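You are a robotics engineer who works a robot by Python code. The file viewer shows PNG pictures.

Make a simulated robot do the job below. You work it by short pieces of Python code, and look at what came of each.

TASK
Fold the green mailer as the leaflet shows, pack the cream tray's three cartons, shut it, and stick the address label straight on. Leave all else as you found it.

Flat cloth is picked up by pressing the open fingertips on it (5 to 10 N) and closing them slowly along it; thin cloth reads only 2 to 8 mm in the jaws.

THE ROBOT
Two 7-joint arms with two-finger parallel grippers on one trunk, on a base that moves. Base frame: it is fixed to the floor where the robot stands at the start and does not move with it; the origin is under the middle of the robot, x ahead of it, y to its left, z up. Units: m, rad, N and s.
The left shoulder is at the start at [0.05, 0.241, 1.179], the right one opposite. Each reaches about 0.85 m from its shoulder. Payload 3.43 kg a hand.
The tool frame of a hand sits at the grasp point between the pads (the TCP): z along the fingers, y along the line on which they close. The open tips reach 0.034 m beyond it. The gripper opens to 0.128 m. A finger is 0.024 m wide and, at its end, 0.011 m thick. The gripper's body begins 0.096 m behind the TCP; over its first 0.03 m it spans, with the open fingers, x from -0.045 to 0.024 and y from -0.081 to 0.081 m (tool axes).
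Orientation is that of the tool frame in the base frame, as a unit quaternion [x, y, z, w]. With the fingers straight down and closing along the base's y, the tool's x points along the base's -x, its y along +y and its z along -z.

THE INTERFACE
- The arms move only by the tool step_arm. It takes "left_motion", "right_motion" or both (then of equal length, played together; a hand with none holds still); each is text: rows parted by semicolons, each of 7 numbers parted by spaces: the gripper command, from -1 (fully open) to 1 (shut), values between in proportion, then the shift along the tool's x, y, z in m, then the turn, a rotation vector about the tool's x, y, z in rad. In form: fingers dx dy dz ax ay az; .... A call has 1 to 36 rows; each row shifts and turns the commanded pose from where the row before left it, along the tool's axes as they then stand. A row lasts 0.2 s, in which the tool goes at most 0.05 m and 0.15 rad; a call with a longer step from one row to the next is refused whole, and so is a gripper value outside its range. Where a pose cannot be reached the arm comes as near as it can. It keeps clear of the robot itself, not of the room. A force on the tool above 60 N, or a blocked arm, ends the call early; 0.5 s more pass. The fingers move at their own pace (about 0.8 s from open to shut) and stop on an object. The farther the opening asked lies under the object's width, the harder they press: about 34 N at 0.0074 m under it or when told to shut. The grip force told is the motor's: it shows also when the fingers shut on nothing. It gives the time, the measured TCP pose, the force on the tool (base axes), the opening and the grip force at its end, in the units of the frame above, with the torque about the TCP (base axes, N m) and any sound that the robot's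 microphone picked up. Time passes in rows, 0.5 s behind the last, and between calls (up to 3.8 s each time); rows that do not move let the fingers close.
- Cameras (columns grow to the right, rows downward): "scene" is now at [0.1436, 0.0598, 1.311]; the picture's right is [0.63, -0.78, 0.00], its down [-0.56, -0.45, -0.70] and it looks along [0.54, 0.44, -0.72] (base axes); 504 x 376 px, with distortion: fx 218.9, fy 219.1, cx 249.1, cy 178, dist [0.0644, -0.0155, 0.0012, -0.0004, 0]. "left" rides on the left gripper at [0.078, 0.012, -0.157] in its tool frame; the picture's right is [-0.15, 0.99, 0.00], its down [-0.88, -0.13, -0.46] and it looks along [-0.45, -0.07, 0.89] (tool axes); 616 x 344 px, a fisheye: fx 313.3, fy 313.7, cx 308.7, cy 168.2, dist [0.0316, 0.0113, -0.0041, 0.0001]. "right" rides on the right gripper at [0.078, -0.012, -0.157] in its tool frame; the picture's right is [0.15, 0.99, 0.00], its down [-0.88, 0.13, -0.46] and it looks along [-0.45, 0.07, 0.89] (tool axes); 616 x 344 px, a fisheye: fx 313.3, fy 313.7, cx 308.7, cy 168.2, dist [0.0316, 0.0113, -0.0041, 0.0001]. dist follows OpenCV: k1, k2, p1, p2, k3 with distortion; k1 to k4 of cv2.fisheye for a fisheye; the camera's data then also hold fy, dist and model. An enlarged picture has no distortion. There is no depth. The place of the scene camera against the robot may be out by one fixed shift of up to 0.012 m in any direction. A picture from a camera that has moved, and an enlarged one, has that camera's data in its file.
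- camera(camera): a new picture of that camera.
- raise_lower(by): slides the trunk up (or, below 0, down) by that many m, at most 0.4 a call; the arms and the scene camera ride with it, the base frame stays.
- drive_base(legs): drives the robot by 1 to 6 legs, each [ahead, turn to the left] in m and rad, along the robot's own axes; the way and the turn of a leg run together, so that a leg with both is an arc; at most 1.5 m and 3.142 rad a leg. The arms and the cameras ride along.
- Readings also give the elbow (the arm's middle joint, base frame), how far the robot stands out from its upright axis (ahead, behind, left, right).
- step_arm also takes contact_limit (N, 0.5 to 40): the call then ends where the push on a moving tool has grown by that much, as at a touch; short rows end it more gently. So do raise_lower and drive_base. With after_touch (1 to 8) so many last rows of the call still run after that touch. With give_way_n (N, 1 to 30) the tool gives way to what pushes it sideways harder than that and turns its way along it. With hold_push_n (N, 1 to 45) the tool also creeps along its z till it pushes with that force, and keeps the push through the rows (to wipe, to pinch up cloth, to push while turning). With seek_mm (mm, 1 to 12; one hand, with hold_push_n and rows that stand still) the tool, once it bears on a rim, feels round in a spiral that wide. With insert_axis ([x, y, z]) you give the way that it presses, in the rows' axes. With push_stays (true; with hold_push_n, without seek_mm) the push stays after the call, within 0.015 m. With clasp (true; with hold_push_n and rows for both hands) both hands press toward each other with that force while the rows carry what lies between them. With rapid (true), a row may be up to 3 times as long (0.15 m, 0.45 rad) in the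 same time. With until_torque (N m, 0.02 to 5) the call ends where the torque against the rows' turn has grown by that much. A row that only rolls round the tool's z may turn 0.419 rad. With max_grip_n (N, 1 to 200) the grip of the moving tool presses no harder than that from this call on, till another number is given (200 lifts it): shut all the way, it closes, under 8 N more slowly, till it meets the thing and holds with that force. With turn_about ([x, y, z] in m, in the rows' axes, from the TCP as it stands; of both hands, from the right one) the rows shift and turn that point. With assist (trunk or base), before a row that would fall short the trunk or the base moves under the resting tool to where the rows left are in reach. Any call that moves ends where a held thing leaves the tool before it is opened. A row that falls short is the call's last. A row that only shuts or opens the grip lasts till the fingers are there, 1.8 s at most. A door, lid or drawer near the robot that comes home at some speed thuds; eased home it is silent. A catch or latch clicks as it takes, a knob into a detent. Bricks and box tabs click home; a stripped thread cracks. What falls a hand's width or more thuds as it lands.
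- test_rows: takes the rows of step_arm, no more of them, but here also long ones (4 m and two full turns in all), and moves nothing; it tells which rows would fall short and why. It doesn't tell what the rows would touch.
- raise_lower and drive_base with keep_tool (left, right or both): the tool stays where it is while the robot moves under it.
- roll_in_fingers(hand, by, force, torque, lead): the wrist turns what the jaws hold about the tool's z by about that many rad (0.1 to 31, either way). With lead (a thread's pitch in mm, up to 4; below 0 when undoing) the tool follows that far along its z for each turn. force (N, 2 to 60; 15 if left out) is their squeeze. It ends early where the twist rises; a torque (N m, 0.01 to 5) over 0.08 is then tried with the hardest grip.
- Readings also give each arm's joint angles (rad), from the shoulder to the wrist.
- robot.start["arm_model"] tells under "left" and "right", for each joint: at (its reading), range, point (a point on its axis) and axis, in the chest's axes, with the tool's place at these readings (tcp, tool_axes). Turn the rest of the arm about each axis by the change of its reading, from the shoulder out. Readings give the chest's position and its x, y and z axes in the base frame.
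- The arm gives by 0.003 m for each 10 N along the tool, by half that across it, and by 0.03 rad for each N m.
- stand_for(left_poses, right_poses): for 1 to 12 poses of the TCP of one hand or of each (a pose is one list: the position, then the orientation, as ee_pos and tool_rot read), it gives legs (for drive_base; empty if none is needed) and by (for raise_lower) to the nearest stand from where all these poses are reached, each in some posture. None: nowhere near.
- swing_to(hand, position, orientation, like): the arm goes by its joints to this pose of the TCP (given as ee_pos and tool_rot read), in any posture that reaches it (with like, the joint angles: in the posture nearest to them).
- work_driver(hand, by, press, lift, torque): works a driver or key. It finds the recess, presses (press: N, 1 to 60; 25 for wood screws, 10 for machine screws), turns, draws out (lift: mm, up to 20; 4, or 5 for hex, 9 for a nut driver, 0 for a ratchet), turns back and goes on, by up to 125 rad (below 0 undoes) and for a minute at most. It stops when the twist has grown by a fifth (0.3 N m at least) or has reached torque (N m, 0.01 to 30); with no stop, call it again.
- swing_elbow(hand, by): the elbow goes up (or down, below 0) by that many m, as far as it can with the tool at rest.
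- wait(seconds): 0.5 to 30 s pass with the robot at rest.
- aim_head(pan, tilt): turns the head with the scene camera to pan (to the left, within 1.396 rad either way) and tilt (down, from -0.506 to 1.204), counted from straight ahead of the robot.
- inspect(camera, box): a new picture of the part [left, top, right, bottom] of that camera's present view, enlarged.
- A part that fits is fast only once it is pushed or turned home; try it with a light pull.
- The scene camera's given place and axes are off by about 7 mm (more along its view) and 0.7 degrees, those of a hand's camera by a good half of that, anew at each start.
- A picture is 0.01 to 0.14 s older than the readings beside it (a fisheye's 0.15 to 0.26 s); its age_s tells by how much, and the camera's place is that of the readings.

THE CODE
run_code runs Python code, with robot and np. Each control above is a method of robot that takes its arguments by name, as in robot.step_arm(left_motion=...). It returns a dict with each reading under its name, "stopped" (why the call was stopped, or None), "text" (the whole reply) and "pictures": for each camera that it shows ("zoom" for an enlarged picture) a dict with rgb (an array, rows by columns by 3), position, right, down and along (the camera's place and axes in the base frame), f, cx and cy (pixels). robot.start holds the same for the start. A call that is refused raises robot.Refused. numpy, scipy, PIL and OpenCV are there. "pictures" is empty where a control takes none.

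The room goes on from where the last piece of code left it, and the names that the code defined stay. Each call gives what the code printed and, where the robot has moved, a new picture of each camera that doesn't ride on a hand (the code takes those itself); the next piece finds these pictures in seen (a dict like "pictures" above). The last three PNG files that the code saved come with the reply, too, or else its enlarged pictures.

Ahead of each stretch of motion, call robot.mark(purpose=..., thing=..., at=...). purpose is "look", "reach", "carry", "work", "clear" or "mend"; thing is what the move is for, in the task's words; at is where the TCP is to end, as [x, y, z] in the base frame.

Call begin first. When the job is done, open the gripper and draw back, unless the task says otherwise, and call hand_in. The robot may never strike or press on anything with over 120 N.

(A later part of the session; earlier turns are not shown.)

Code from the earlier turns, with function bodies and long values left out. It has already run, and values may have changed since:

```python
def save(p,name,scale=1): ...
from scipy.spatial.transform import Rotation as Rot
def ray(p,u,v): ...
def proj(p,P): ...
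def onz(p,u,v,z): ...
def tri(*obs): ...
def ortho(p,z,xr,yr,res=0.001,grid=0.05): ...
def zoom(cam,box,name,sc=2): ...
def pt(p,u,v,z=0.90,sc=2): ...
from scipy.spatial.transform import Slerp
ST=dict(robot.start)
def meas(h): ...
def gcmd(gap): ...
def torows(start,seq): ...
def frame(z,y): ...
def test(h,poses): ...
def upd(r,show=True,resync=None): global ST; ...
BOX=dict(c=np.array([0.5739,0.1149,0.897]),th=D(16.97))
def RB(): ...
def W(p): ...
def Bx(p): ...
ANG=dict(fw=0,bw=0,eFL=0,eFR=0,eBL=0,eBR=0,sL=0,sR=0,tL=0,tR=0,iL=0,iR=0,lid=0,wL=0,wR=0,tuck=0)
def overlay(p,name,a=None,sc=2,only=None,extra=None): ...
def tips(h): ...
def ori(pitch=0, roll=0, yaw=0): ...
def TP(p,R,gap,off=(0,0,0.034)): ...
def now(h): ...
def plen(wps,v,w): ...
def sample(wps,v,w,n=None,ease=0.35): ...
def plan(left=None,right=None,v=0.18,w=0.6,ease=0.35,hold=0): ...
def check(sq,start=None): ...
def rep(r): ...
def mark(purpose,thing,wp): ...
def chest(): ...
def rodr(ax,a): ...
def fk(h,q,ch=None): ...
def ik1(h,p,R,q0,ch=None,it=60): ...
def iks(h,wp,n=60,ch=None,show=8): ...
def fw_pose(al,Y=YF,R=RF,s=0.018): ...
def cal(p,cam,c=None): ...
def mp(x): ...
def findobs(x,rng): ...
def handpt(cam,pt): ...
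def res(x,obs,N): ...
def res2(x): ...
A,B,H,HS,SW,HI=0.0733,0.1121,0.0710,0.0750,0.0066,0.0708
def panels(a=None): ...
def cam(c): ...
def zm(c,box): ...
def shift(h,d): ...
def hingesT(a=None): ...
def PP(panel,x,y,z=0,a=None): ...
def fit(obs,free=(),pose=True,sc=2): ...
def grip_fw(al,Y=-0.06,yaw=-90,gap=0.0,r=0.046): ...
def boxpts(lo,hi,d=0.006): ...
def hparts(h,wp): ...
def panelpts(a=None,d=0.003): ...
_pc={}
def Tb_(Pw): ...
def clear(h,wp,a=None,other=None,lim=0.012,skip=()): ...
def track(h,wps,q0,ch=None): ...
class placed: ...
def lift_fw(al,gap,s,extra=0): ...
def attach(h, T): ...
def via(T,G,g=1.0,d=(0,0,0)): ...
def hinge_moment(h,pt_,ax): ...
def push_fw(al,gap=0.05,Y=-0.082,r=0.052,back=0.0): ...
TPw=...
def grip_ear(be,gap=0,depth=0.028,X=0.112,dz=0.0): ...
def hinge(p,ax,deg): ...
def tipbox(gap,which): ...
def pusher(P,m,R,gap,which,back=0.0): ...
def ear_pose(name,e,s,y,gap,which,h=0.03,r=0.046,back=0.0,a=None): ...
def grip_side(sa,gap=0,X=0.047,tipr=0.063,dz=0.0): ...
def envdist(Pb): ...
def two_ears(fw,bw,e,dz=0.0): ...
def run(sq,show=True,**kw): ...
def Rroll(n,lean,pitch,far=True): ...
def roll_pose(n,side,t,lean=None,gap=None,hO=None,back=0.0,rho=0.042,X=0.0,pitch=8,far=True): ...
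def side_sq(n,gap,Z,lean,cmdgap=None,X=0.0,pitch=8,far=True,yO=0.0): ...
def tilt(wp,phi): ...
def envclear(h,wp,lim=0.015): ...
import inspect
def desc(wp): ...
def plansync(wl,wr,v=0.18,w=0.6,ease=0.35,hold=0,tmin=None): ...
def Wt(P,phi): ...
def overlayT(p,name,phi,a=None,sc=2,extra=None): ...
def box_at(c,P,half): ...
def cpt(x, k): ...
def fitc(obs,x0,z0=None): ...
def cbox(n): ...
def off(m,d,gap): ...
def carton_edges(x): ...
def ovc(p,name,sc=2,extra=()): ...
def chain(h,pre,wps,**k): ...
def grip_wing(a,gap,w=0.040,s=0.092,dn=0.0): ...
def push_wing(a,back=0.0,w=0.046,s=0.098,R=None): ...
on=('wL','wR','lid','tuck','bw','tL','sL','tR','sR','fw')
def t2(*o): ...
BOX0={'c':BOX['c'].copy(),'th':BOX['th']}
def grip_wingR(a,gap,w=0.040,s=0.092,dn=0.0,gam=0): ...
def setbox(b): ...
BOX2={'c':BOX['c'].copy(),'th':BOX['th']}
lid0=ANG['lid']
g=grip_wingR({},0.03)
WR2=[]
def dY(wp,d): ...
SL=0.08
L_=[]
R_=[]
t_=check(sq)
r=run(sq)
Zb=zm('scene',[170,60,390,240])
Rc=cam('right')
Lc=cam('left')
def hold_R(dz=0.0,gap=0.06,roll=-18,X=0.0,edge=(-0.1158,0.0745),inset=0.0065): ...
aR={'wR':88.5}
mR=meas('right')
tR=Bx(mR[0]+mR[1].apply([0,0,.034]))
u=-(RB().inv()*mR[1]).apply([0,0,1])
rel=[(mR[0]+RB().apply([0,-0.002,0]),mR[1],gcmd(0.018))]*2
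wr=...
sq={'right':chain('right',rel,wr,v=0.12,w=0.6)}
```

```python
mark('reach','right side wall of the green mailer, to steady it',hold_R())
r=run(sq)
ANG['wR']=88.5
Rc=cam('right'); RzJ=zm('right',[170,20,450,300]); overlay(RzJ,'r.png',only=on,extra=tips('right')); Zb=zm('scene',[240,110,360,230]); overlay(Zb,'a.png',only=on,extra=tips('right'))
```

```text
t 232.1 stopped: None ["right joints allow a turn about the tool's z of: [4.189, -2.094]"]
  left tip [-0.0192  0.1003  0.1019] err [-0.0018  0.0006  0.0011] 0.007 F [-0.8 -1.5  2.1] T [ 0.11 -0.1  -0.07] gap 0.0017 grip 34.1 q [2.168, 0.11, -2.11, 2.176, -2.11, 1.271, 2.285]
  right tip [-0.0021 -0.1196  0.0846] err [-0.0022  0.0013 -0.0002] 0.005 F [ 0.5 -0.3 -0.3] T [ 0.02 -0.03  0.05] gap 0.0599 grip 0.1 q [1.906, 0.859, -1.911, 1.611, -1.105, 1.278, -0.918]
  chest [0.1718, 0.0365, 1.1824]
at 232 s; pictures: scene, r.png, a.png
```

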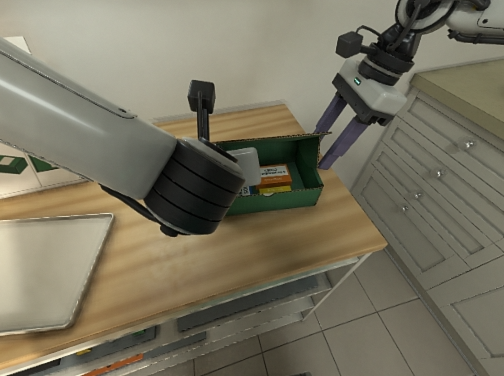

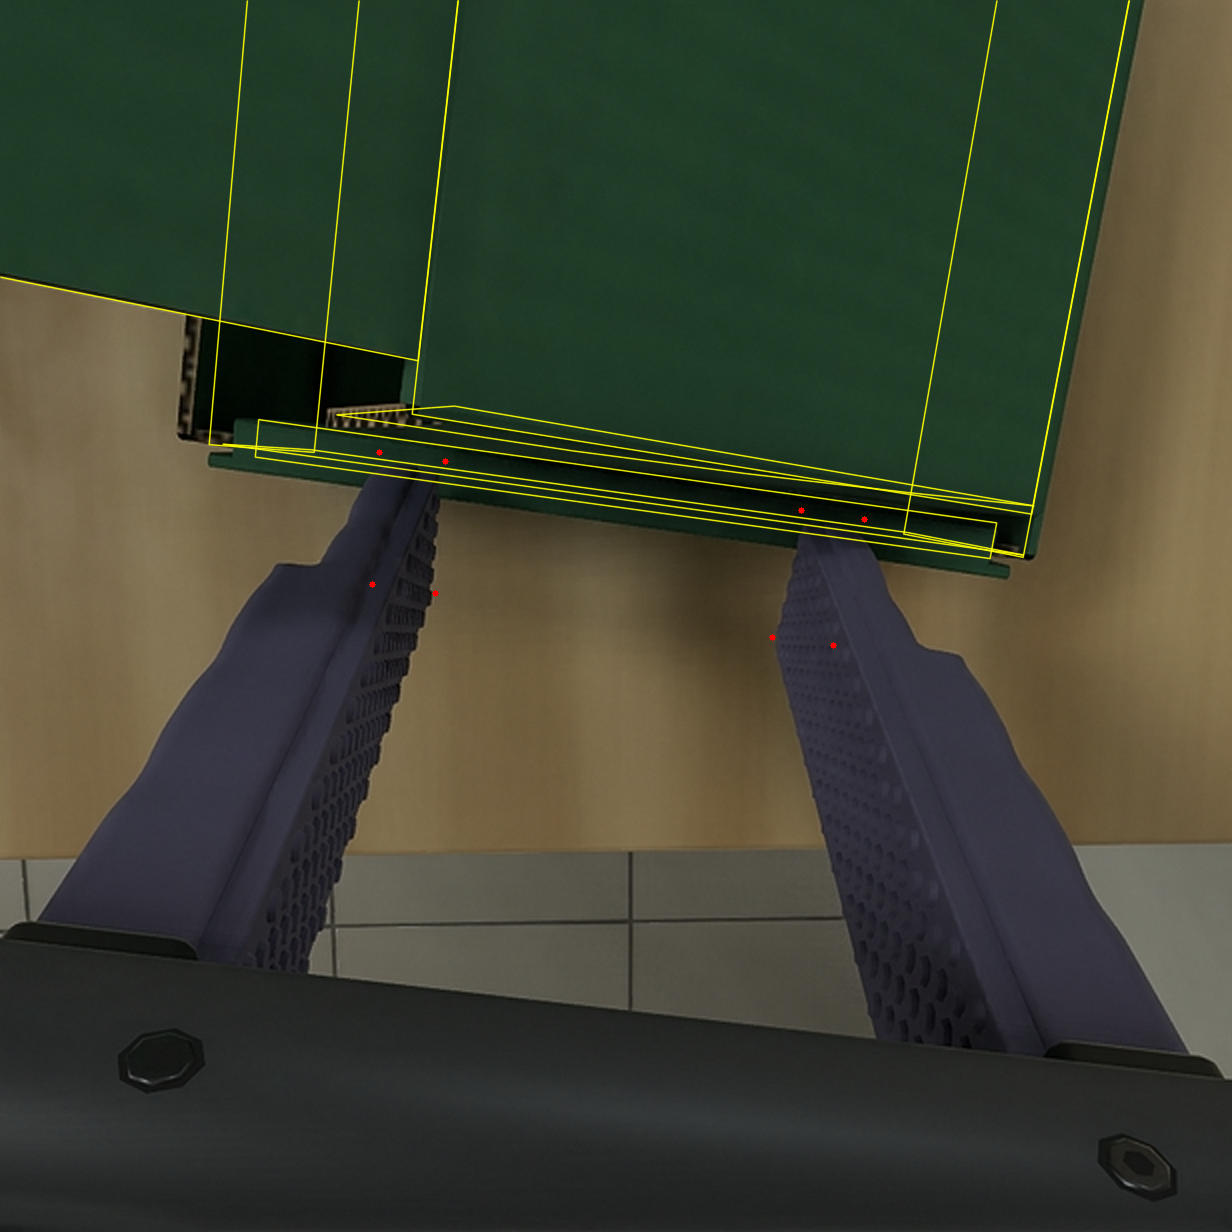

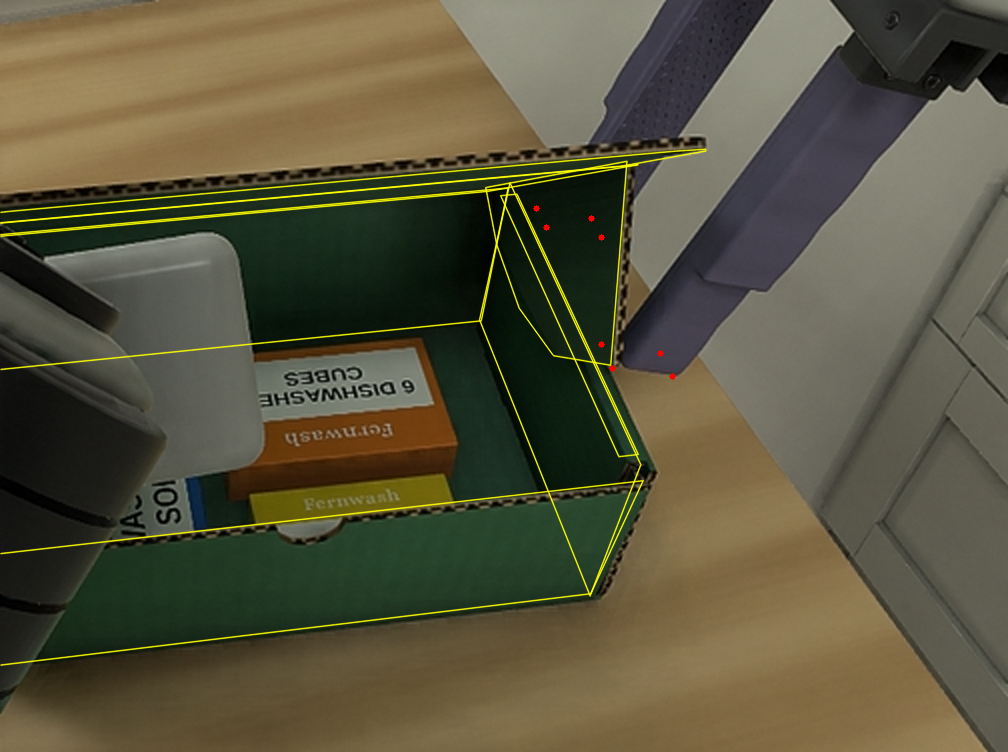

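```python
hp=dY(hold_R(-0.0055),[0,0.001,0])
sq=plan(right=[dY(hold_R(0.003),[0,0.001,0]),hp],v=0.025); sq['right']+=[hp]
mark('work','right side wall of the green mailer, to steady it',hp)
r=run(sq)
XT=0.2842
def grip_tuck(a,gap,d=0.046,Yt=0.076,dn=0.0):
    T=hingesT(a)['tuck']; tip=(T@[XT+d,Yt,-0.0015+dn,1])[:3]; z=np.array([0,-1.,0]); x=-T[:3,0]; R=Rot.from_matrix(np.stack([x,np.cross(z,x),z],1))
    return TP(tip,R,gap)
aL={'wL':88.5}
mL=meas('left'); tL=Bx(mL[0]+mL[1].apply([0,0,.034])); u=-(RB().inv()*mL[1]).apply([0,0,1]); print(tL,u)
preT=grip_tuck({'lid':47},0.04,Yt=0.118)
Sl=Slerp([0,1],Rot.concatenate([mL[1],preT[1]])); tP=Bx(preT[0]+preT[1].apply([0,0,.034])); print(tP)
rel=[(mL[0]+RB().apply([0,0.002,0]),mL[1],gcmd(0.018))]*2
wl=[TPw(tL+u*0.022+[0,0.003,0],mL[1],0.018),TPw(tL+u*0.046+[0,0.007,0],Sl(0.03),0.018),TPw(tL+u*0.056+[0,0.036,0.002],Sl(0.16),0.018),TPw([-0.066,0.145,0.17],Sl(0.55),0.025),preT]
sq={'left':chain('left',rel,wl,v=0.12,w=0.65)}
print(len(sq['left']),check(sq))
for q in sq['left']: print(desc(q)[:30],clear('left',q,aL,lim=0.014),clear('left',q,{**aL,'lid':38},lim=0.008))
FT=[grip_tuck({'lid':48,'tuck':t},0) for t in(0,15,30,45,60,75,92)]
for t,q in zip((0,15,30,45,60,75,92),FT): print(t,desc(q)[:30],clear('left',q,{**aL,'lid':48,'tuck':t},lim=0.03,skip=('tuck',)))
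m,qs=track('left',sq['left']+FT,np.array(ST['left_joint angles'])); print(m)
for q in qs[::3]: print(np.round(q,2),np.round(Bx(fk('left',q)[2][3]),2),np.round(Bx(fk('left',q)[2][5]),2))
print(check({'left':sq['left']+FT}))
```

```text
t 233.6 stopped: None ["right joints allow a turn about the tool's z of: [4.189, -2.094]"]
  left tip [-0.0192  0.1004  0.102 ] err [-0.0019  0.0006  0.0011] 0.006 F [ 1.4 -2.3  2.1] T [ 0.16 -0.07 -0.03] gap 0.0017 grip 34.3 q [2.168, 0.11, -2.112, 2.175, -2.11, 1.269, 2.285]
  right tip [-0.0008 -0.12    0.0703] err [-0.001  -0.0003  0.0029] 0.010 F [-0.5 -0.2  7.8] T [ 0.17  0.11 -0.03] gap 0.0599 grip 0.1 q [1.876, 0.859, -1.916, 1.614, -1.122, 1.248, -0.92]
  chest [0.1714, 0.0365, 1.1825]
[-0.0192  0.1004  0.102 ] [-0.7433  0.0039  0.669 ]
[-0.0557  0.118   0.2009]
22 every row is in reach
tip [-0.0192  0.1024  0.102 ]  ['f+-wL 9', 'f--wL 7'] ['f--wL 7']
tip [-0.0192  0.1024  0.102 ]  ['f+-wL 9', 'f--wL 7'] ['f--wL 7']
tip [-0.0267  0.1022  0.1084]  ['f+-wL 9', 'f--wL 7'] ['f--wL 7']
tip [-0.0424  0.1051  0.1229]  ['f+-wL 6', 'f--wL 11'] ['f+-wL 7']
tip [-0.0561  0.1089  0.1344]  [] []
tip [-0.0604  0.1243  0.1384]  [] []
tip [-0.0608  0.1368  0.1416]  [] []
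tip [-0.061   0.1405  0.1455]  [] []
tip [-0.0613  0.1434  0.1498]  [] []
tip [-0.0618  0.1455  0.1543]  [] []
tip [-0.0626  0.1468  0.1589]  [] []
tip [-0.0637  0.147   0.1633]  [] []
tip [-0.065   0.1462  0.1675]  [] []
tip [-0.0665  0.1442  0.1713]  [] []
tip [-0.0673  0.1418  0.1753]  [] []
tip [-0.067   0.1392  0.1794]  [] []
tip [-0.066   0.1363  0.1836]  [] []
tip [-0.0643  0.133   0.1878]  [] []
tip [-0.0621  0.1293  0.192 ]  [] []
tip [-0.0595  0.125   0.196 ]  [] []
tip [-0.0569  0.1204  0.1994]  [] []
tip [-0.0557  0.118   0.2009]  [] []
0 tip [-0.0579  0.076   0.1986]  []
15 tip [-0.0651  0.076   0.1889]  []
30 tip [-0.0695  0.076   0.1778]  []
45 tip [-0.0709  0.076   0.1658]  ['f--wL 29']
60 tip [-0.0691  0.076   0.154 ]  ['f--wL 21']
75 tip [-0.0643  0.076   0.1429]  ['f+-wL 24', 'f--wL 12']
92 tip [-0.0556  0.076   0.1325]  ['f+-wL 16', 'f--wL 6']
0.13263107928731133
[ 2.17  0.12 -2.12  2.18 -2.12  1.27  2.29] [-0.19  0.34  0.47] [-0.22  0.1   0.28]
[ 2.23  0.15 -2.05  2.26 -2.04  1.29  2.29] [-0.2   0.35  0.48] [-0.24  0.11  0.31]
[ 2.26  0.57 -2.02  2.38 -1.95  1.05  2.13] [-0.23  0.47  0.46] [-0.22  0.2   0.35]
[ 2.21  0.88 -2.02  2.31 -1.65  0.79  1.79] [-0.27  0.55  0.42] [-0.18  0.27  0.36]
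[ 2.07  1.07 -1.96  2.18 -1.18  0.67  1.37] [-0.3   0.58  0.37] [-0.14  0.33  0.35]
[ 1.81  1.14 -1.81  2.05 -0.71  0.67  0.99] [-0.3   0.59  0.33] [-0.1   0.37  0.31]
[ 1.52  1.12 -1.66  1.9  -0.28  0.74  0.69] [-0.29  0.59  0.29] [-0.07  0.39  0.25]
[ 1.32  1.05 -1.57  1.8  -0.    0.81  0.54] [-0.28  0.58  0.26] [-0.06  0.39  0.2 ]
[ 1.15  0.97 -1.44  1.85 -0.12  0.69  0.03] [-0.27  0.56  0.22] [-0.07  0.35  0.18]
[ 0.94  0.91 -1.25  1.78 -0.29  0.75 -0.7 ] [-0.28  0.55  0.18] [-0.06  0.35  0.14]
every row is in reach
at 234 s; pictures: scene
```

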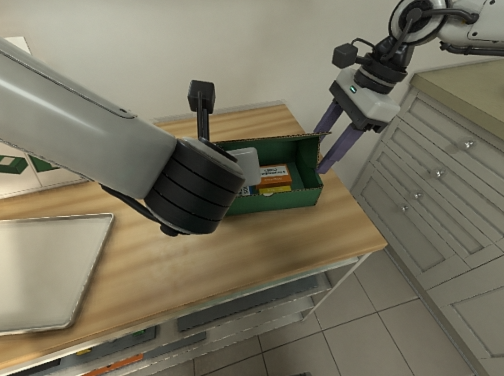

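```python
hp2=shift('right',[0,0,-0.002])
sq['right']=[hp2]*len(sq['left'])
mark('reach','tuck flap of the green mailer',preT)
r=run(sq)
ANG['wL']=88.5
Lc=cam('left'); overlay(Lc,'l.png',only=on,extra=tips('left')); Zb=zm('scene',[170,60,390,240]); overlay(Zb,'a.png',only=on); Rc=cam('right'); overlay(Rc,'r.png',only=on)
```

```text
t 238.5 stopped: None ["left joints allow a turn about the tool's z of: [4.363, -2.967]", "right joints allow a turn about the tool's z of: [4.189, -2.094]"]
  left tip [-0.0561  0.1193  0.2027] err [-0.0003  0.0013  0.0018] 0.003 F [ 0.2 -0.2 -1.2] T [ 0.02 -0.01 -0.01] gap 0.0399 grip 0.0 q [1.314, 1.052, -1.555, 1.808, -0.009, 0.812, 0.552]
  right tip [-0.0007 -0.1197  0.0701] err [-0.0008 -0.      0.0047] 0.011 F [-0.9  0.2 10.2] T [0.18 0.13 0.1 ] gap 0.0597 grip 0.3 q [1.894, 0.853, -1.943, 1.613, -1.105, 1.236, -0.93]
  chest [0.1714, 0.0387, 1.1805]
at 239 s; pictures: scene, l.png, a.png, r.png
```

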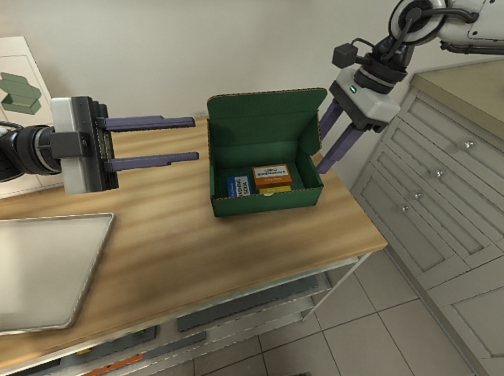

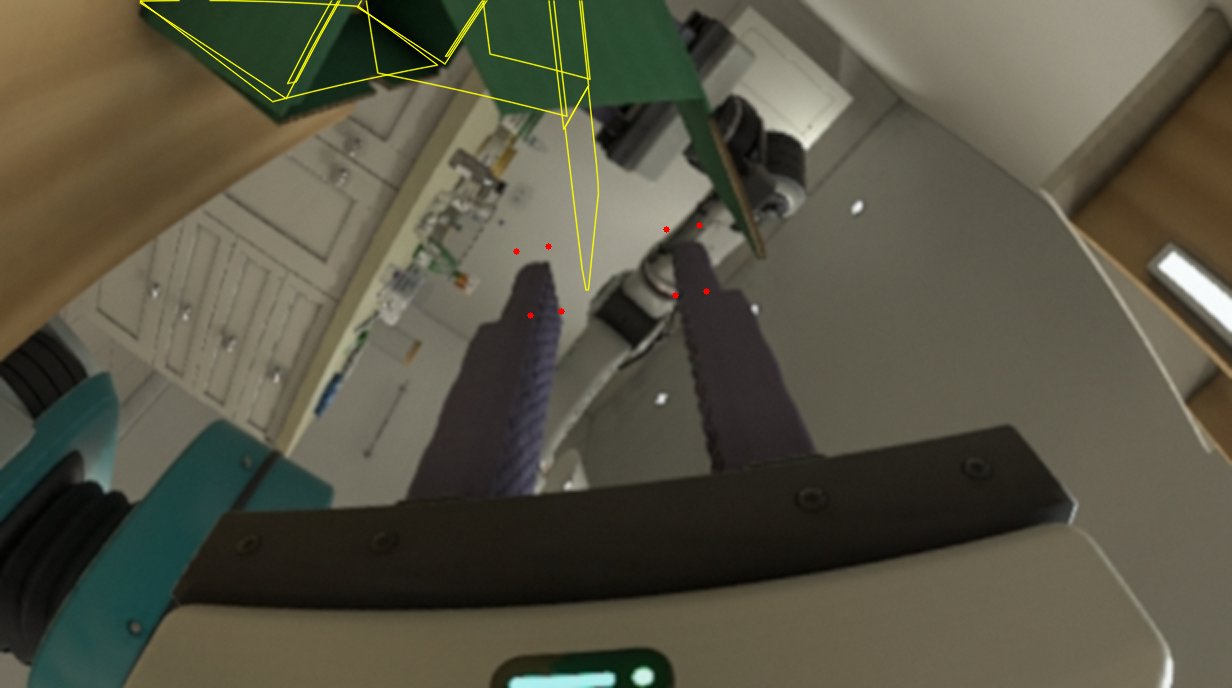

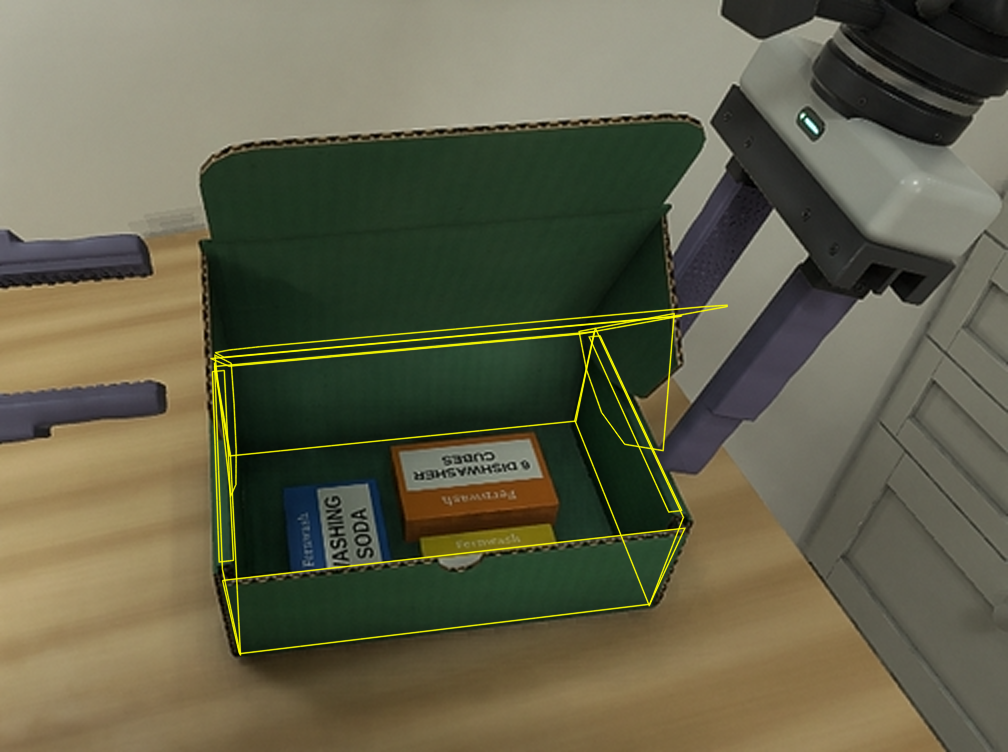

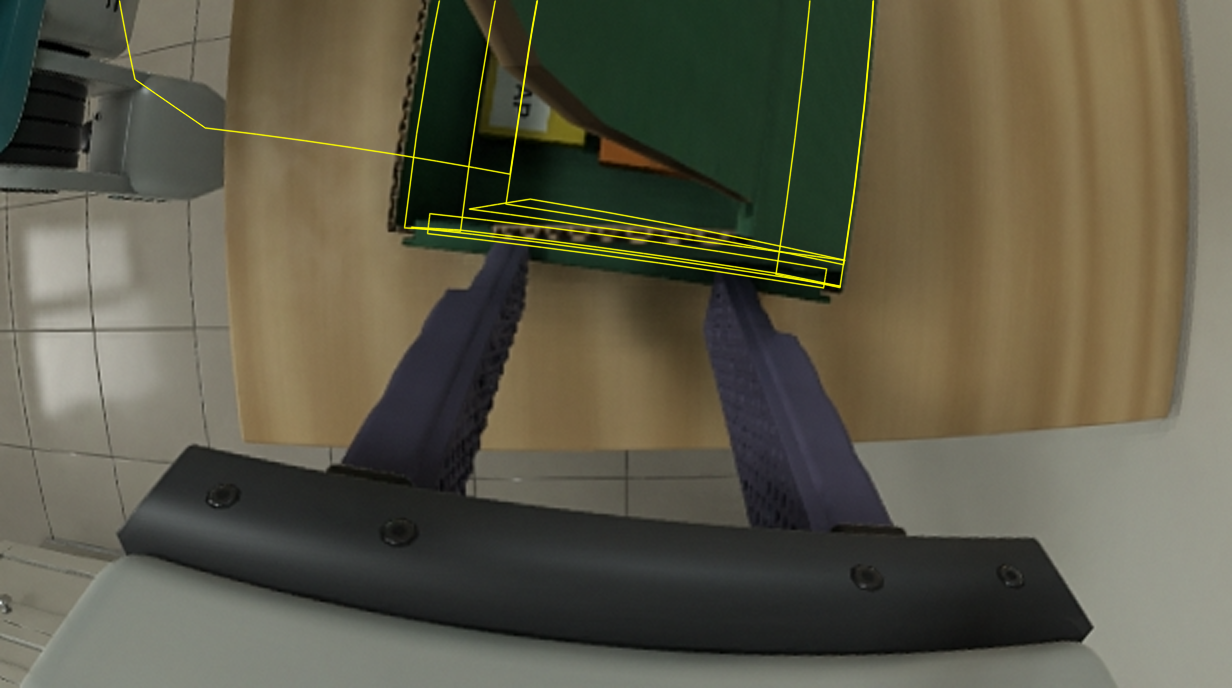

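```python
obs=[(Zb,'lid',(.2862,-.1035),(668,206)),(Zb,'lid',(.2862,.1035),(201,241)),(Zb,'tuck',((.353,.07),(.353,-.07)),(450,133)),(Zb,'wR',(.2554,-.1662),(676,368)),(Zb,'wR',(.2075,-.1662),(640,396)),
 (Lc,'lid',(.2862,.1035),(702,98)),(Lc,'wL',(.2554,.1662),(503,115)),(Lc,'tuck',(.353,.085),(760,259)),(Rc,'lid',(.2862,-.1035),(742,230)),(Rc,'wR',(.2554,-.1662),(495,229))]
ANG['lid']=32
fit(obs,free=('lid','tuck','wR','wL'),pose=False)
overlay(Lc,'l.png',only=on,extra=tips('left'))
Z1=zm('scene',[285,120,335,170]); save(Z1,'a.png',2); Z2=zm('left',[90,0,290,110]); save(Z2,'b.png',2)
```

```text
box [0.6725 0.1072 0.8828] 17.21 {'lid': 30.4, 'tuck': 0.3, 'wR': 84.9, 'wL': 93.1} res [ 1.5  2.6  0.2  3.2  1.6  1.2 10.4  3.4  0.7  4.5]
at 239 s; pictures: l.png, a.png, b.png
```

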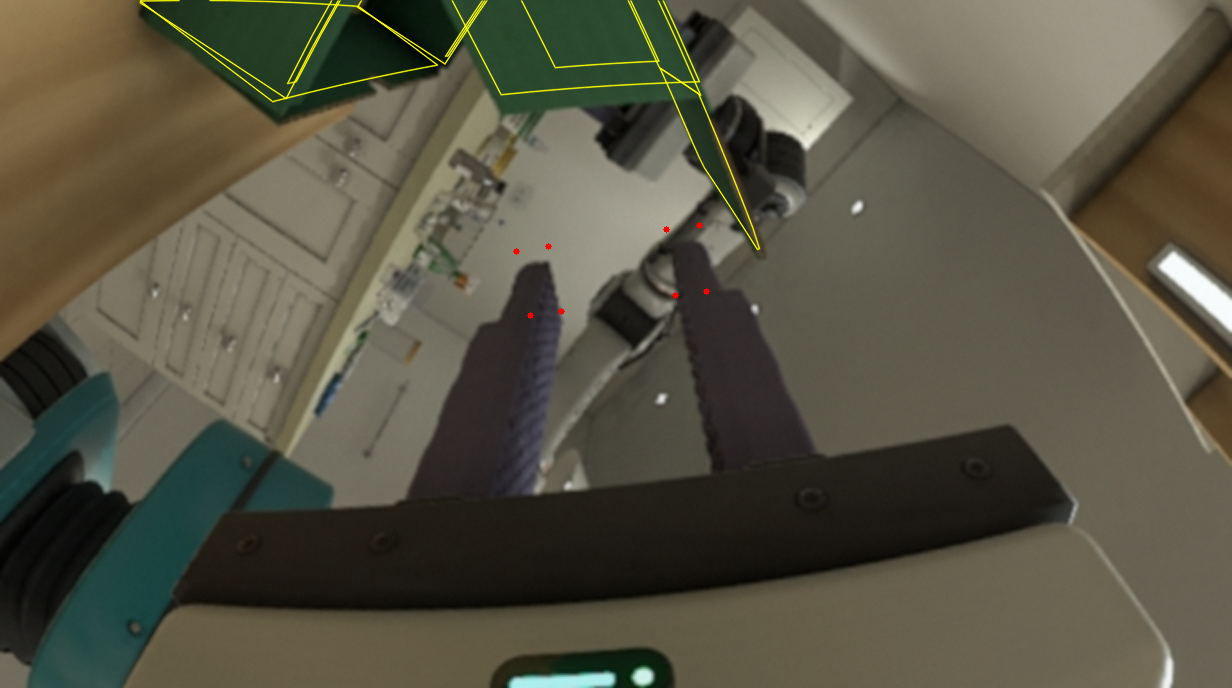

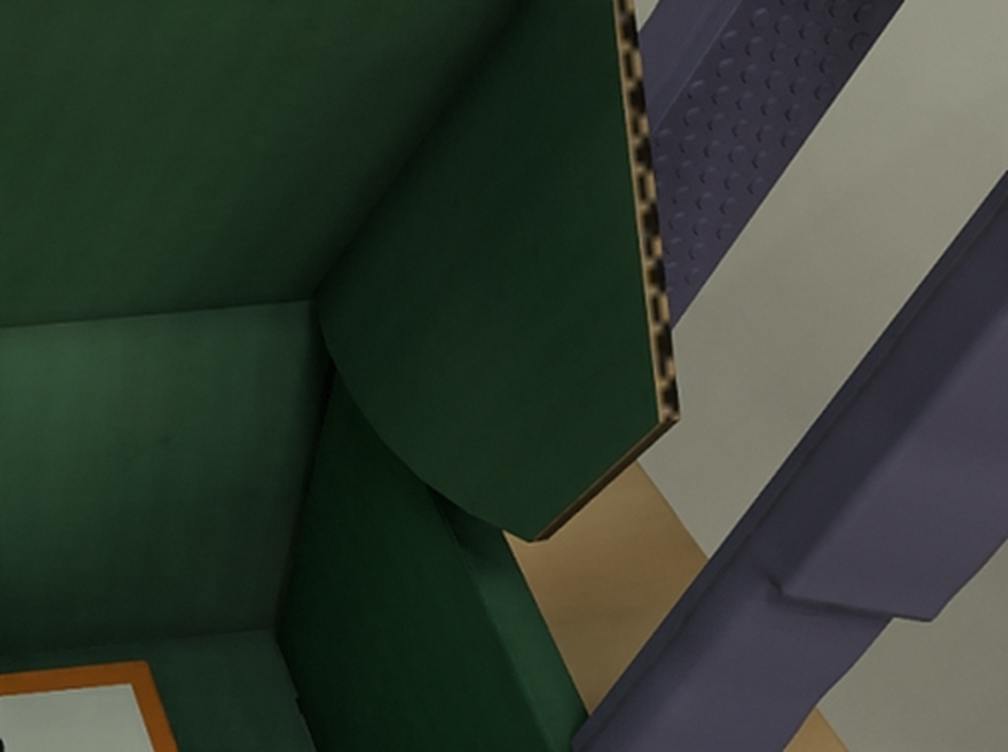

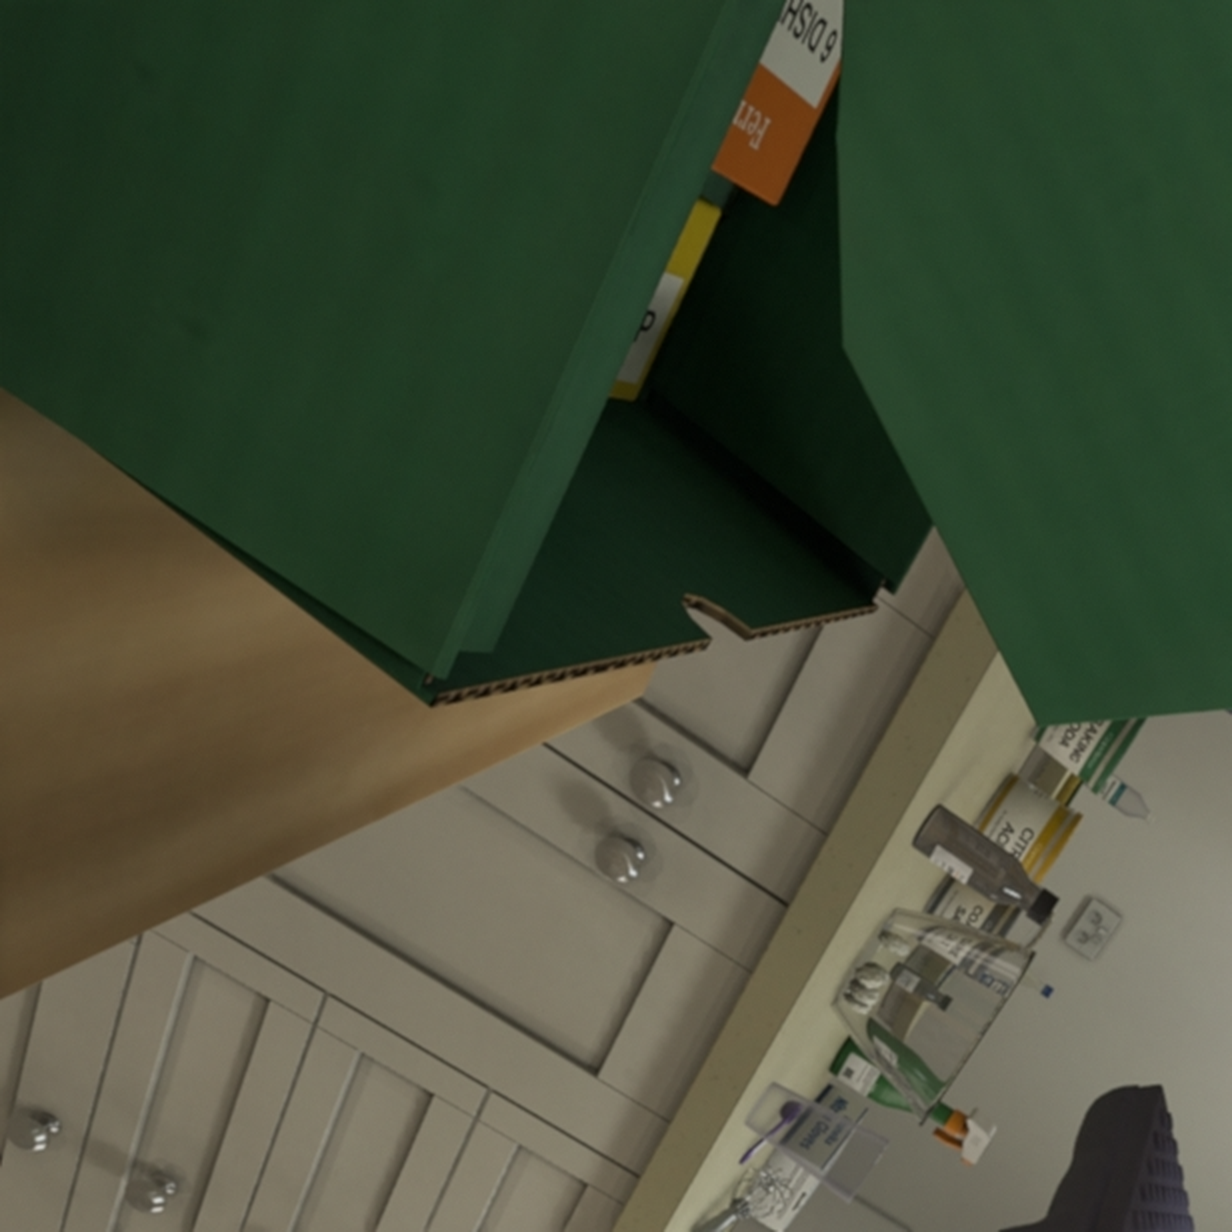

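```python
ANG.update(wL=86,wR=85,tuck=0)
g=grip_tuck({},0.03)
wl=[grip_tuck({'lid':36},0.04,Yt=0.118),grip_tuck({},0.036,Yt=0.108),g]
sq=plan(left=wl,v=0.09,w=0.5)
for q in sq['left']: print(desc(q)[:30],clear('left',q,lim=0.014))
sq['left']+=[(g[0],g[1],1.0)]*3
mark('reach','tuck flap of the green mailer',g)
r=run(sq)
Lc=cam('left'); overlay(Lc,'l.png',only=on,extra=tips('left')); Zb=zm('scene',[170,60,390,240]); overlay(Zb,'a.png',only=on)
```

```text
tip [-0.0504  0.1196  0.2058]  []
tip [-0.0393  0.1203  0.2153]  []
tip [-0.0275  0.1178  0.224 ]  []
tip [-0.0148  0.1104  0.2322]  []
tip [-0.0101  0.1003  0.233 ]  []
tip [-0.0106  0.0847  0.233 ]  ['f--tuck 13']
tip [-0.0127  0.076   0.233 ]  []
t 242.0 stopped: None ["left joints allow a turn about the tool's z of: [4.712, -2.618]"]
  left tip [-0.0137  0.0758  0.2351] err [-0.0008 -0.0002  0.002 ] 0.007 F [-1.7  0.4  2.1] T [ 0.01 -0.   -0.02] gap 0.0017 grip 33.9 q [1.438, 0.867, -1.593, 1.655, 0.024, 0.787, 0.908]
  right tip [-0.0007 -0.1199  0.07  ] err [-0.0008 -0.0001  0.0047] 0.008 F [-0.7  0.2  9. ] T [0.17 0.19 0.07] gap 0.0597 grip 0.6 q [1.894, 0.853, -1.944, 1.613, -1.105, 1.236, -0.93]
  chest [0.1712, 0.0387, 1.1805]
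at 242 s; pictures: scene, l.png, a.png
```

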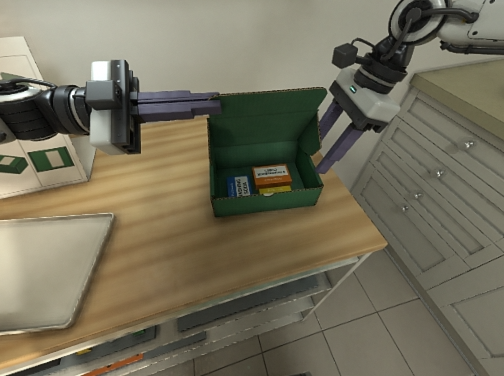

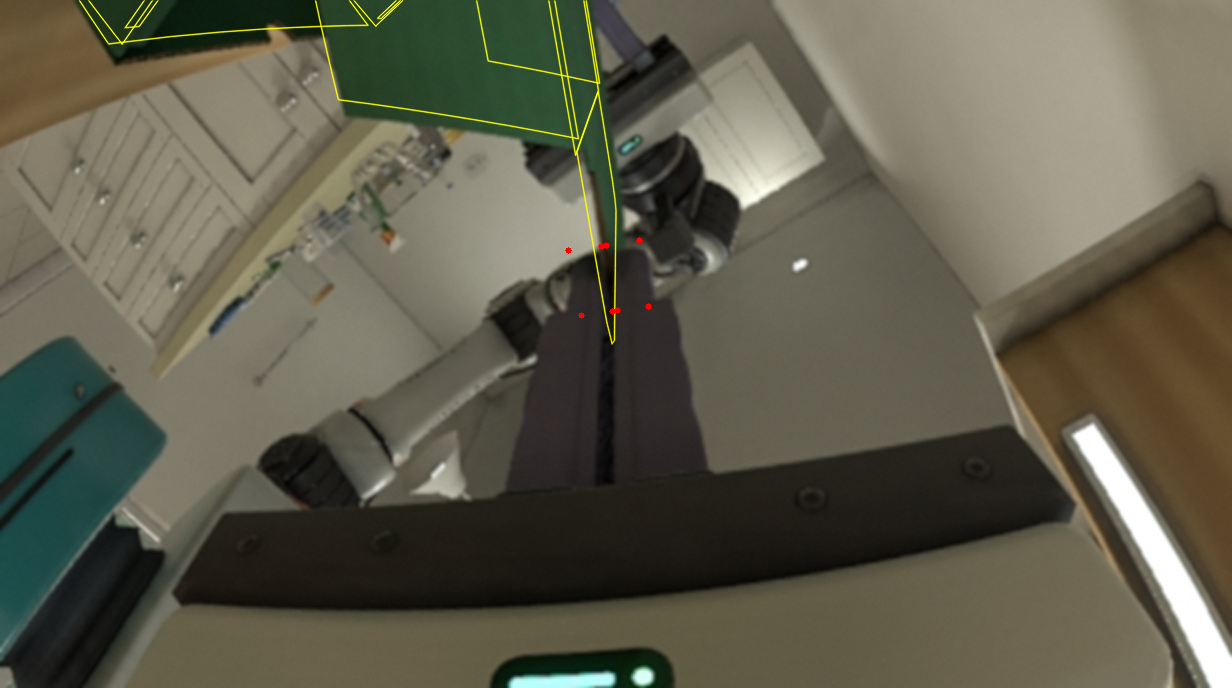

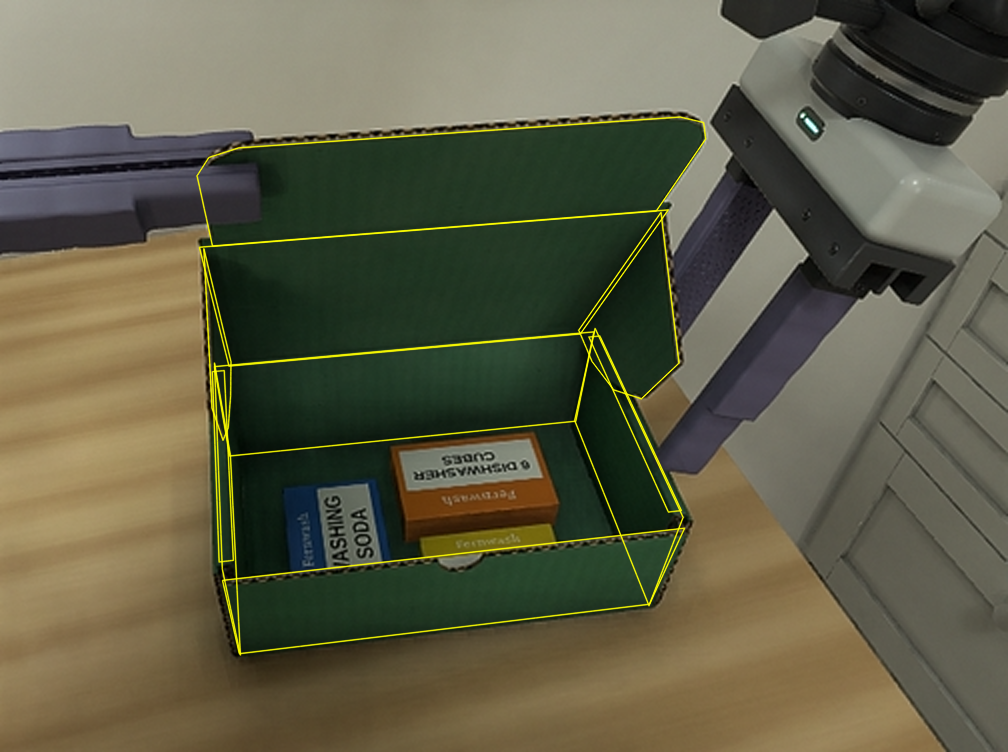

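```python
src_h=inspect.getsource(hingesT).replace('0.2842','XT'); src_p=inspect.getsource(panels).replace('0.2842','XT')
exec(src_h); exec(src_p); XT=0.2857; H=0.072; XL=A+H; _pc.clear()
Gt=attach('left',hingesT()['tuck']); print(Gt[:3,3]-[XT,0,0])
path=[(36,12),(42,26),(47,41),(51,56),(54,72),(56,89)]
FT=[via(hingesT({'lid':l,'tuck':t})['tuck'],Gt,1.0,(0,0,-0.0008)) for l,t in path]
for (l,t),q in zip(path,FT): print(l,t,desc(q)[:30],clear('left',q,{'lid':l,'tuck':t,'wL':88},lim=0.025,skip=('tuck',)))
sq=plan(left=FT,v=0.08,w=0.55); t_=check(sq); print(len(sq['left']),t_); assert 'every row' in t_
mark('work','tuck flap of the green mailer',FT[-1])
r=run(sq); ANG.update(lid=56,tuck=89,wL=88,wR=88)
Lc=cam('left'); overlay(Lc,'l.png',only=on,extra=tips('left')); Zb=zm('scene',[170,60,390,240]); overlay(Zb,'a.png',only=on); Rc=cam('right'); overlay(Rc,'r.png',only=on)
print('moment about tuck crease',hinge_moment('left',PP('lid',XT,0,-.0015),[0,1,0]),'about lid hinge',hinge_moment('left',PP('bw',XL,0,-.0015),[0,1,0]))
```

```text
[ 0.0468  0.1098 -0.0012]
36 12 tip [-0.0368  0.0758  0.2184]  []
42 26 tip [-0.0575  0.0758  0.196 ]  []
47 41 tip [-0.0704  0.0758  0.1718]  []
51 56 tip [-0.0754  0.0758  0.1492]  ['f--wL 25']
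54 72 tip [-0.0736  0.0758  0.1295]  ['f--wL 15']
56 89 tip [-0.0657  0.0758  0.1144]  ['f+-wL 19', 'f--eFL 25', 'f--sL 21', 'f--tL 21', 'f--iL 21', 'f--wL 7']
20 every row is in reach
t 246.2 stopped: None ["left joints allow a turn about the tool's z of: [2.443, -4.887]"]
  left tip [-0.0661  0.0762  0.1148] err [-0.0003  0.0005  0.0004] 0.005 F [-2.5  1.   2. ] T [0.04 0.1  0.03] gap 0.0017 grip 33.7 q [0.789, 0.86, -1.112, 1.74, -0.426, 0.789, -1.035]
  right tip [-0.0007 -0.1199  0.0701] err [-0.0008 -0.0001  0.0047] 0.010 F [ 0.3  0.1 10. ] T [ 0.19  0.17 -0.12] gap 0.0597 grip 0.1 q [1.895, 0.853, -1.943, 1.611, -1.105, 1.237, -0.925]
  chest [0.1715, 0.0378, 1.1803]
moment about tuck crease 0.2542676679418336 about lid hinge 0.27347718141617205
at 246 s; pictures: scene, l.png, a.png, r.png
```

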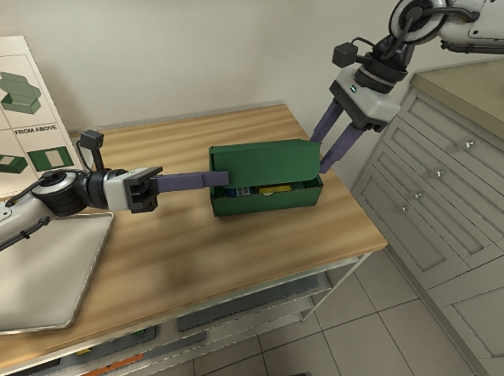

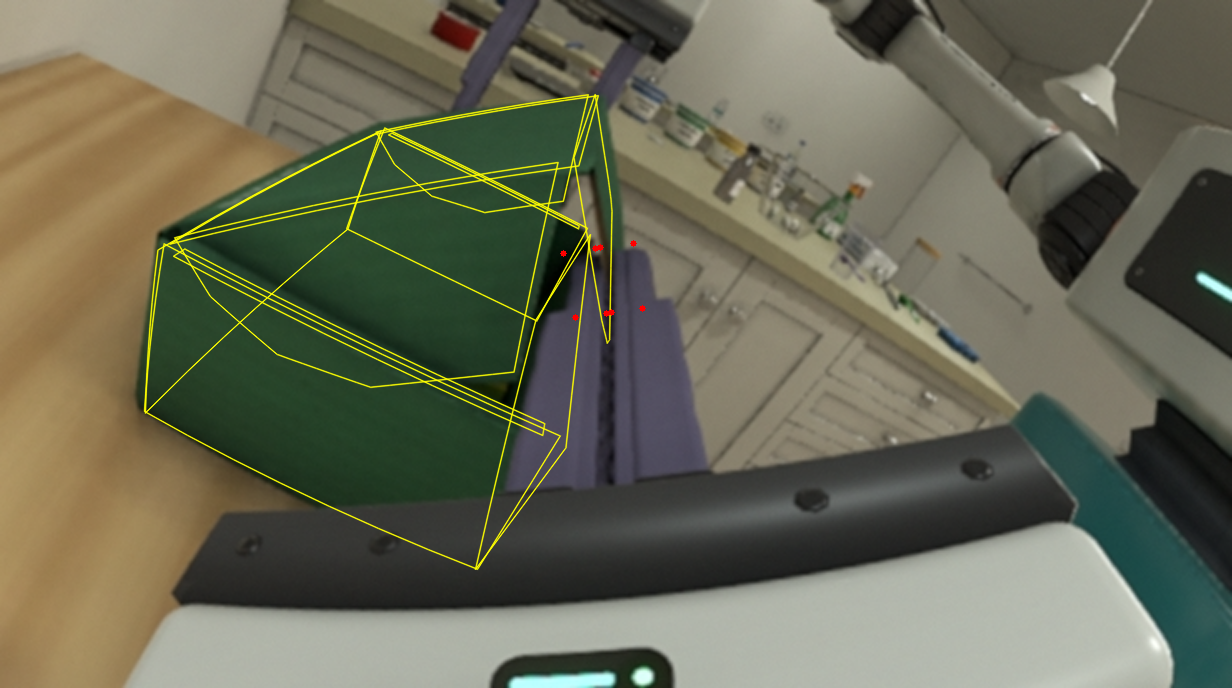

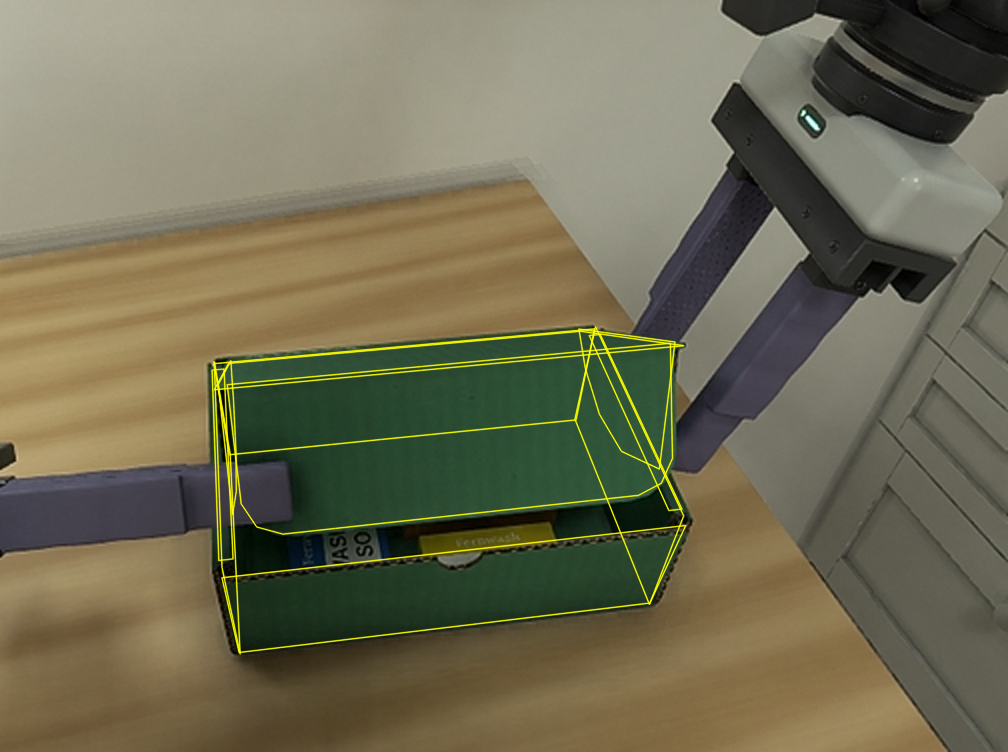

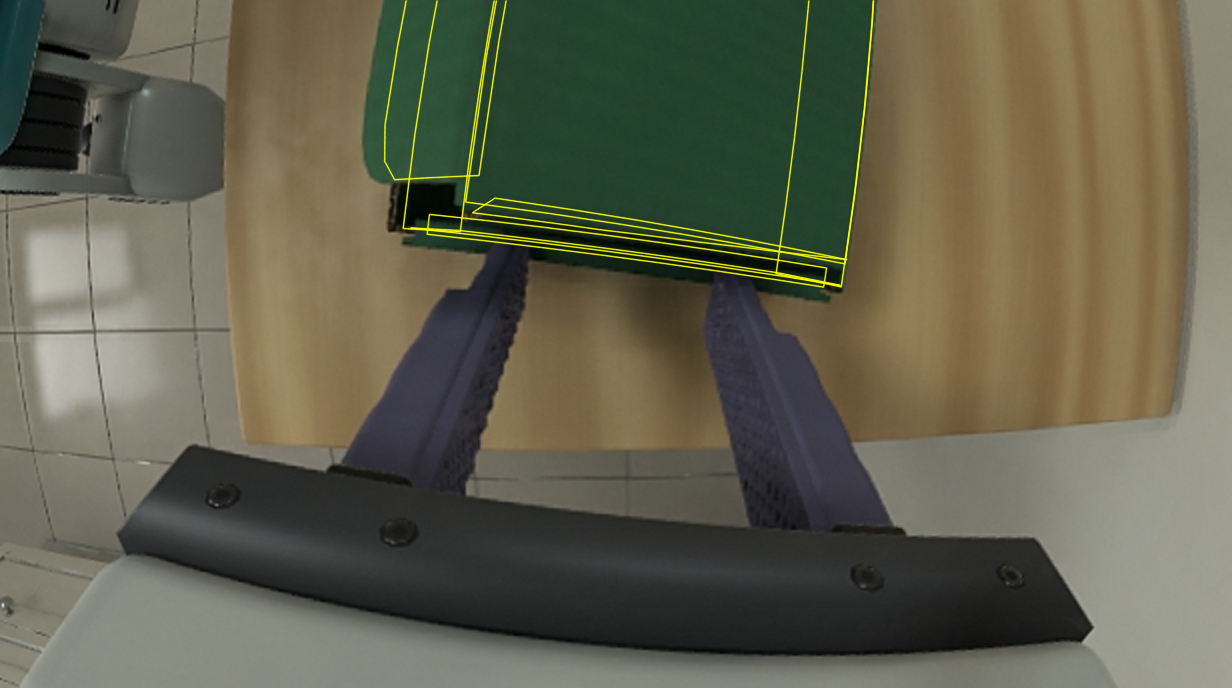

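```python
r=robot.wait(seconds=0.8); upd(r,False); print([l for l in r['text'].split('\n') if 'force' in l or 'torque' in l])
print('moment about tuck crease',hinge_moment('left',PP('lid',XT,0,-.0015),[0,1,0]),'about lid hinge',hinge_moment('left',PP('bw',XL,0,-.0015),[0,1,0]))
Z2=zm('left',[240,70,340,210]); save(Z2,'b.png',1.5)
print('flap tip',PP('tuck',.353,0),'fw top',PP('fw',-A-H,0))
```

```text
['left_force: [-1.1, -0.1, 1.6]', 'left_mean force: [-1.62, 0.33, 1.93]', 'left_wrist_torque: [0.0, 0.09, 0.03]', 'left_grasp_force: 34.2', 'right_force: [0.1, 0.1, 10.1]', 'right_mean force: [-0.34, 0.09, 10.53]', 'right_wrist_torque: [0.17, 0.25, -0.05]', 'right_grasp_force: 0.3']
moment about tuck crease 0.17226236165422706 about lid hinge 0.2648440358146861
flap tip [-0.0771  0.      0.0983] fw top [-0.0762  0.      0.0705]
at 247 s; pictures: scene, b.png
```

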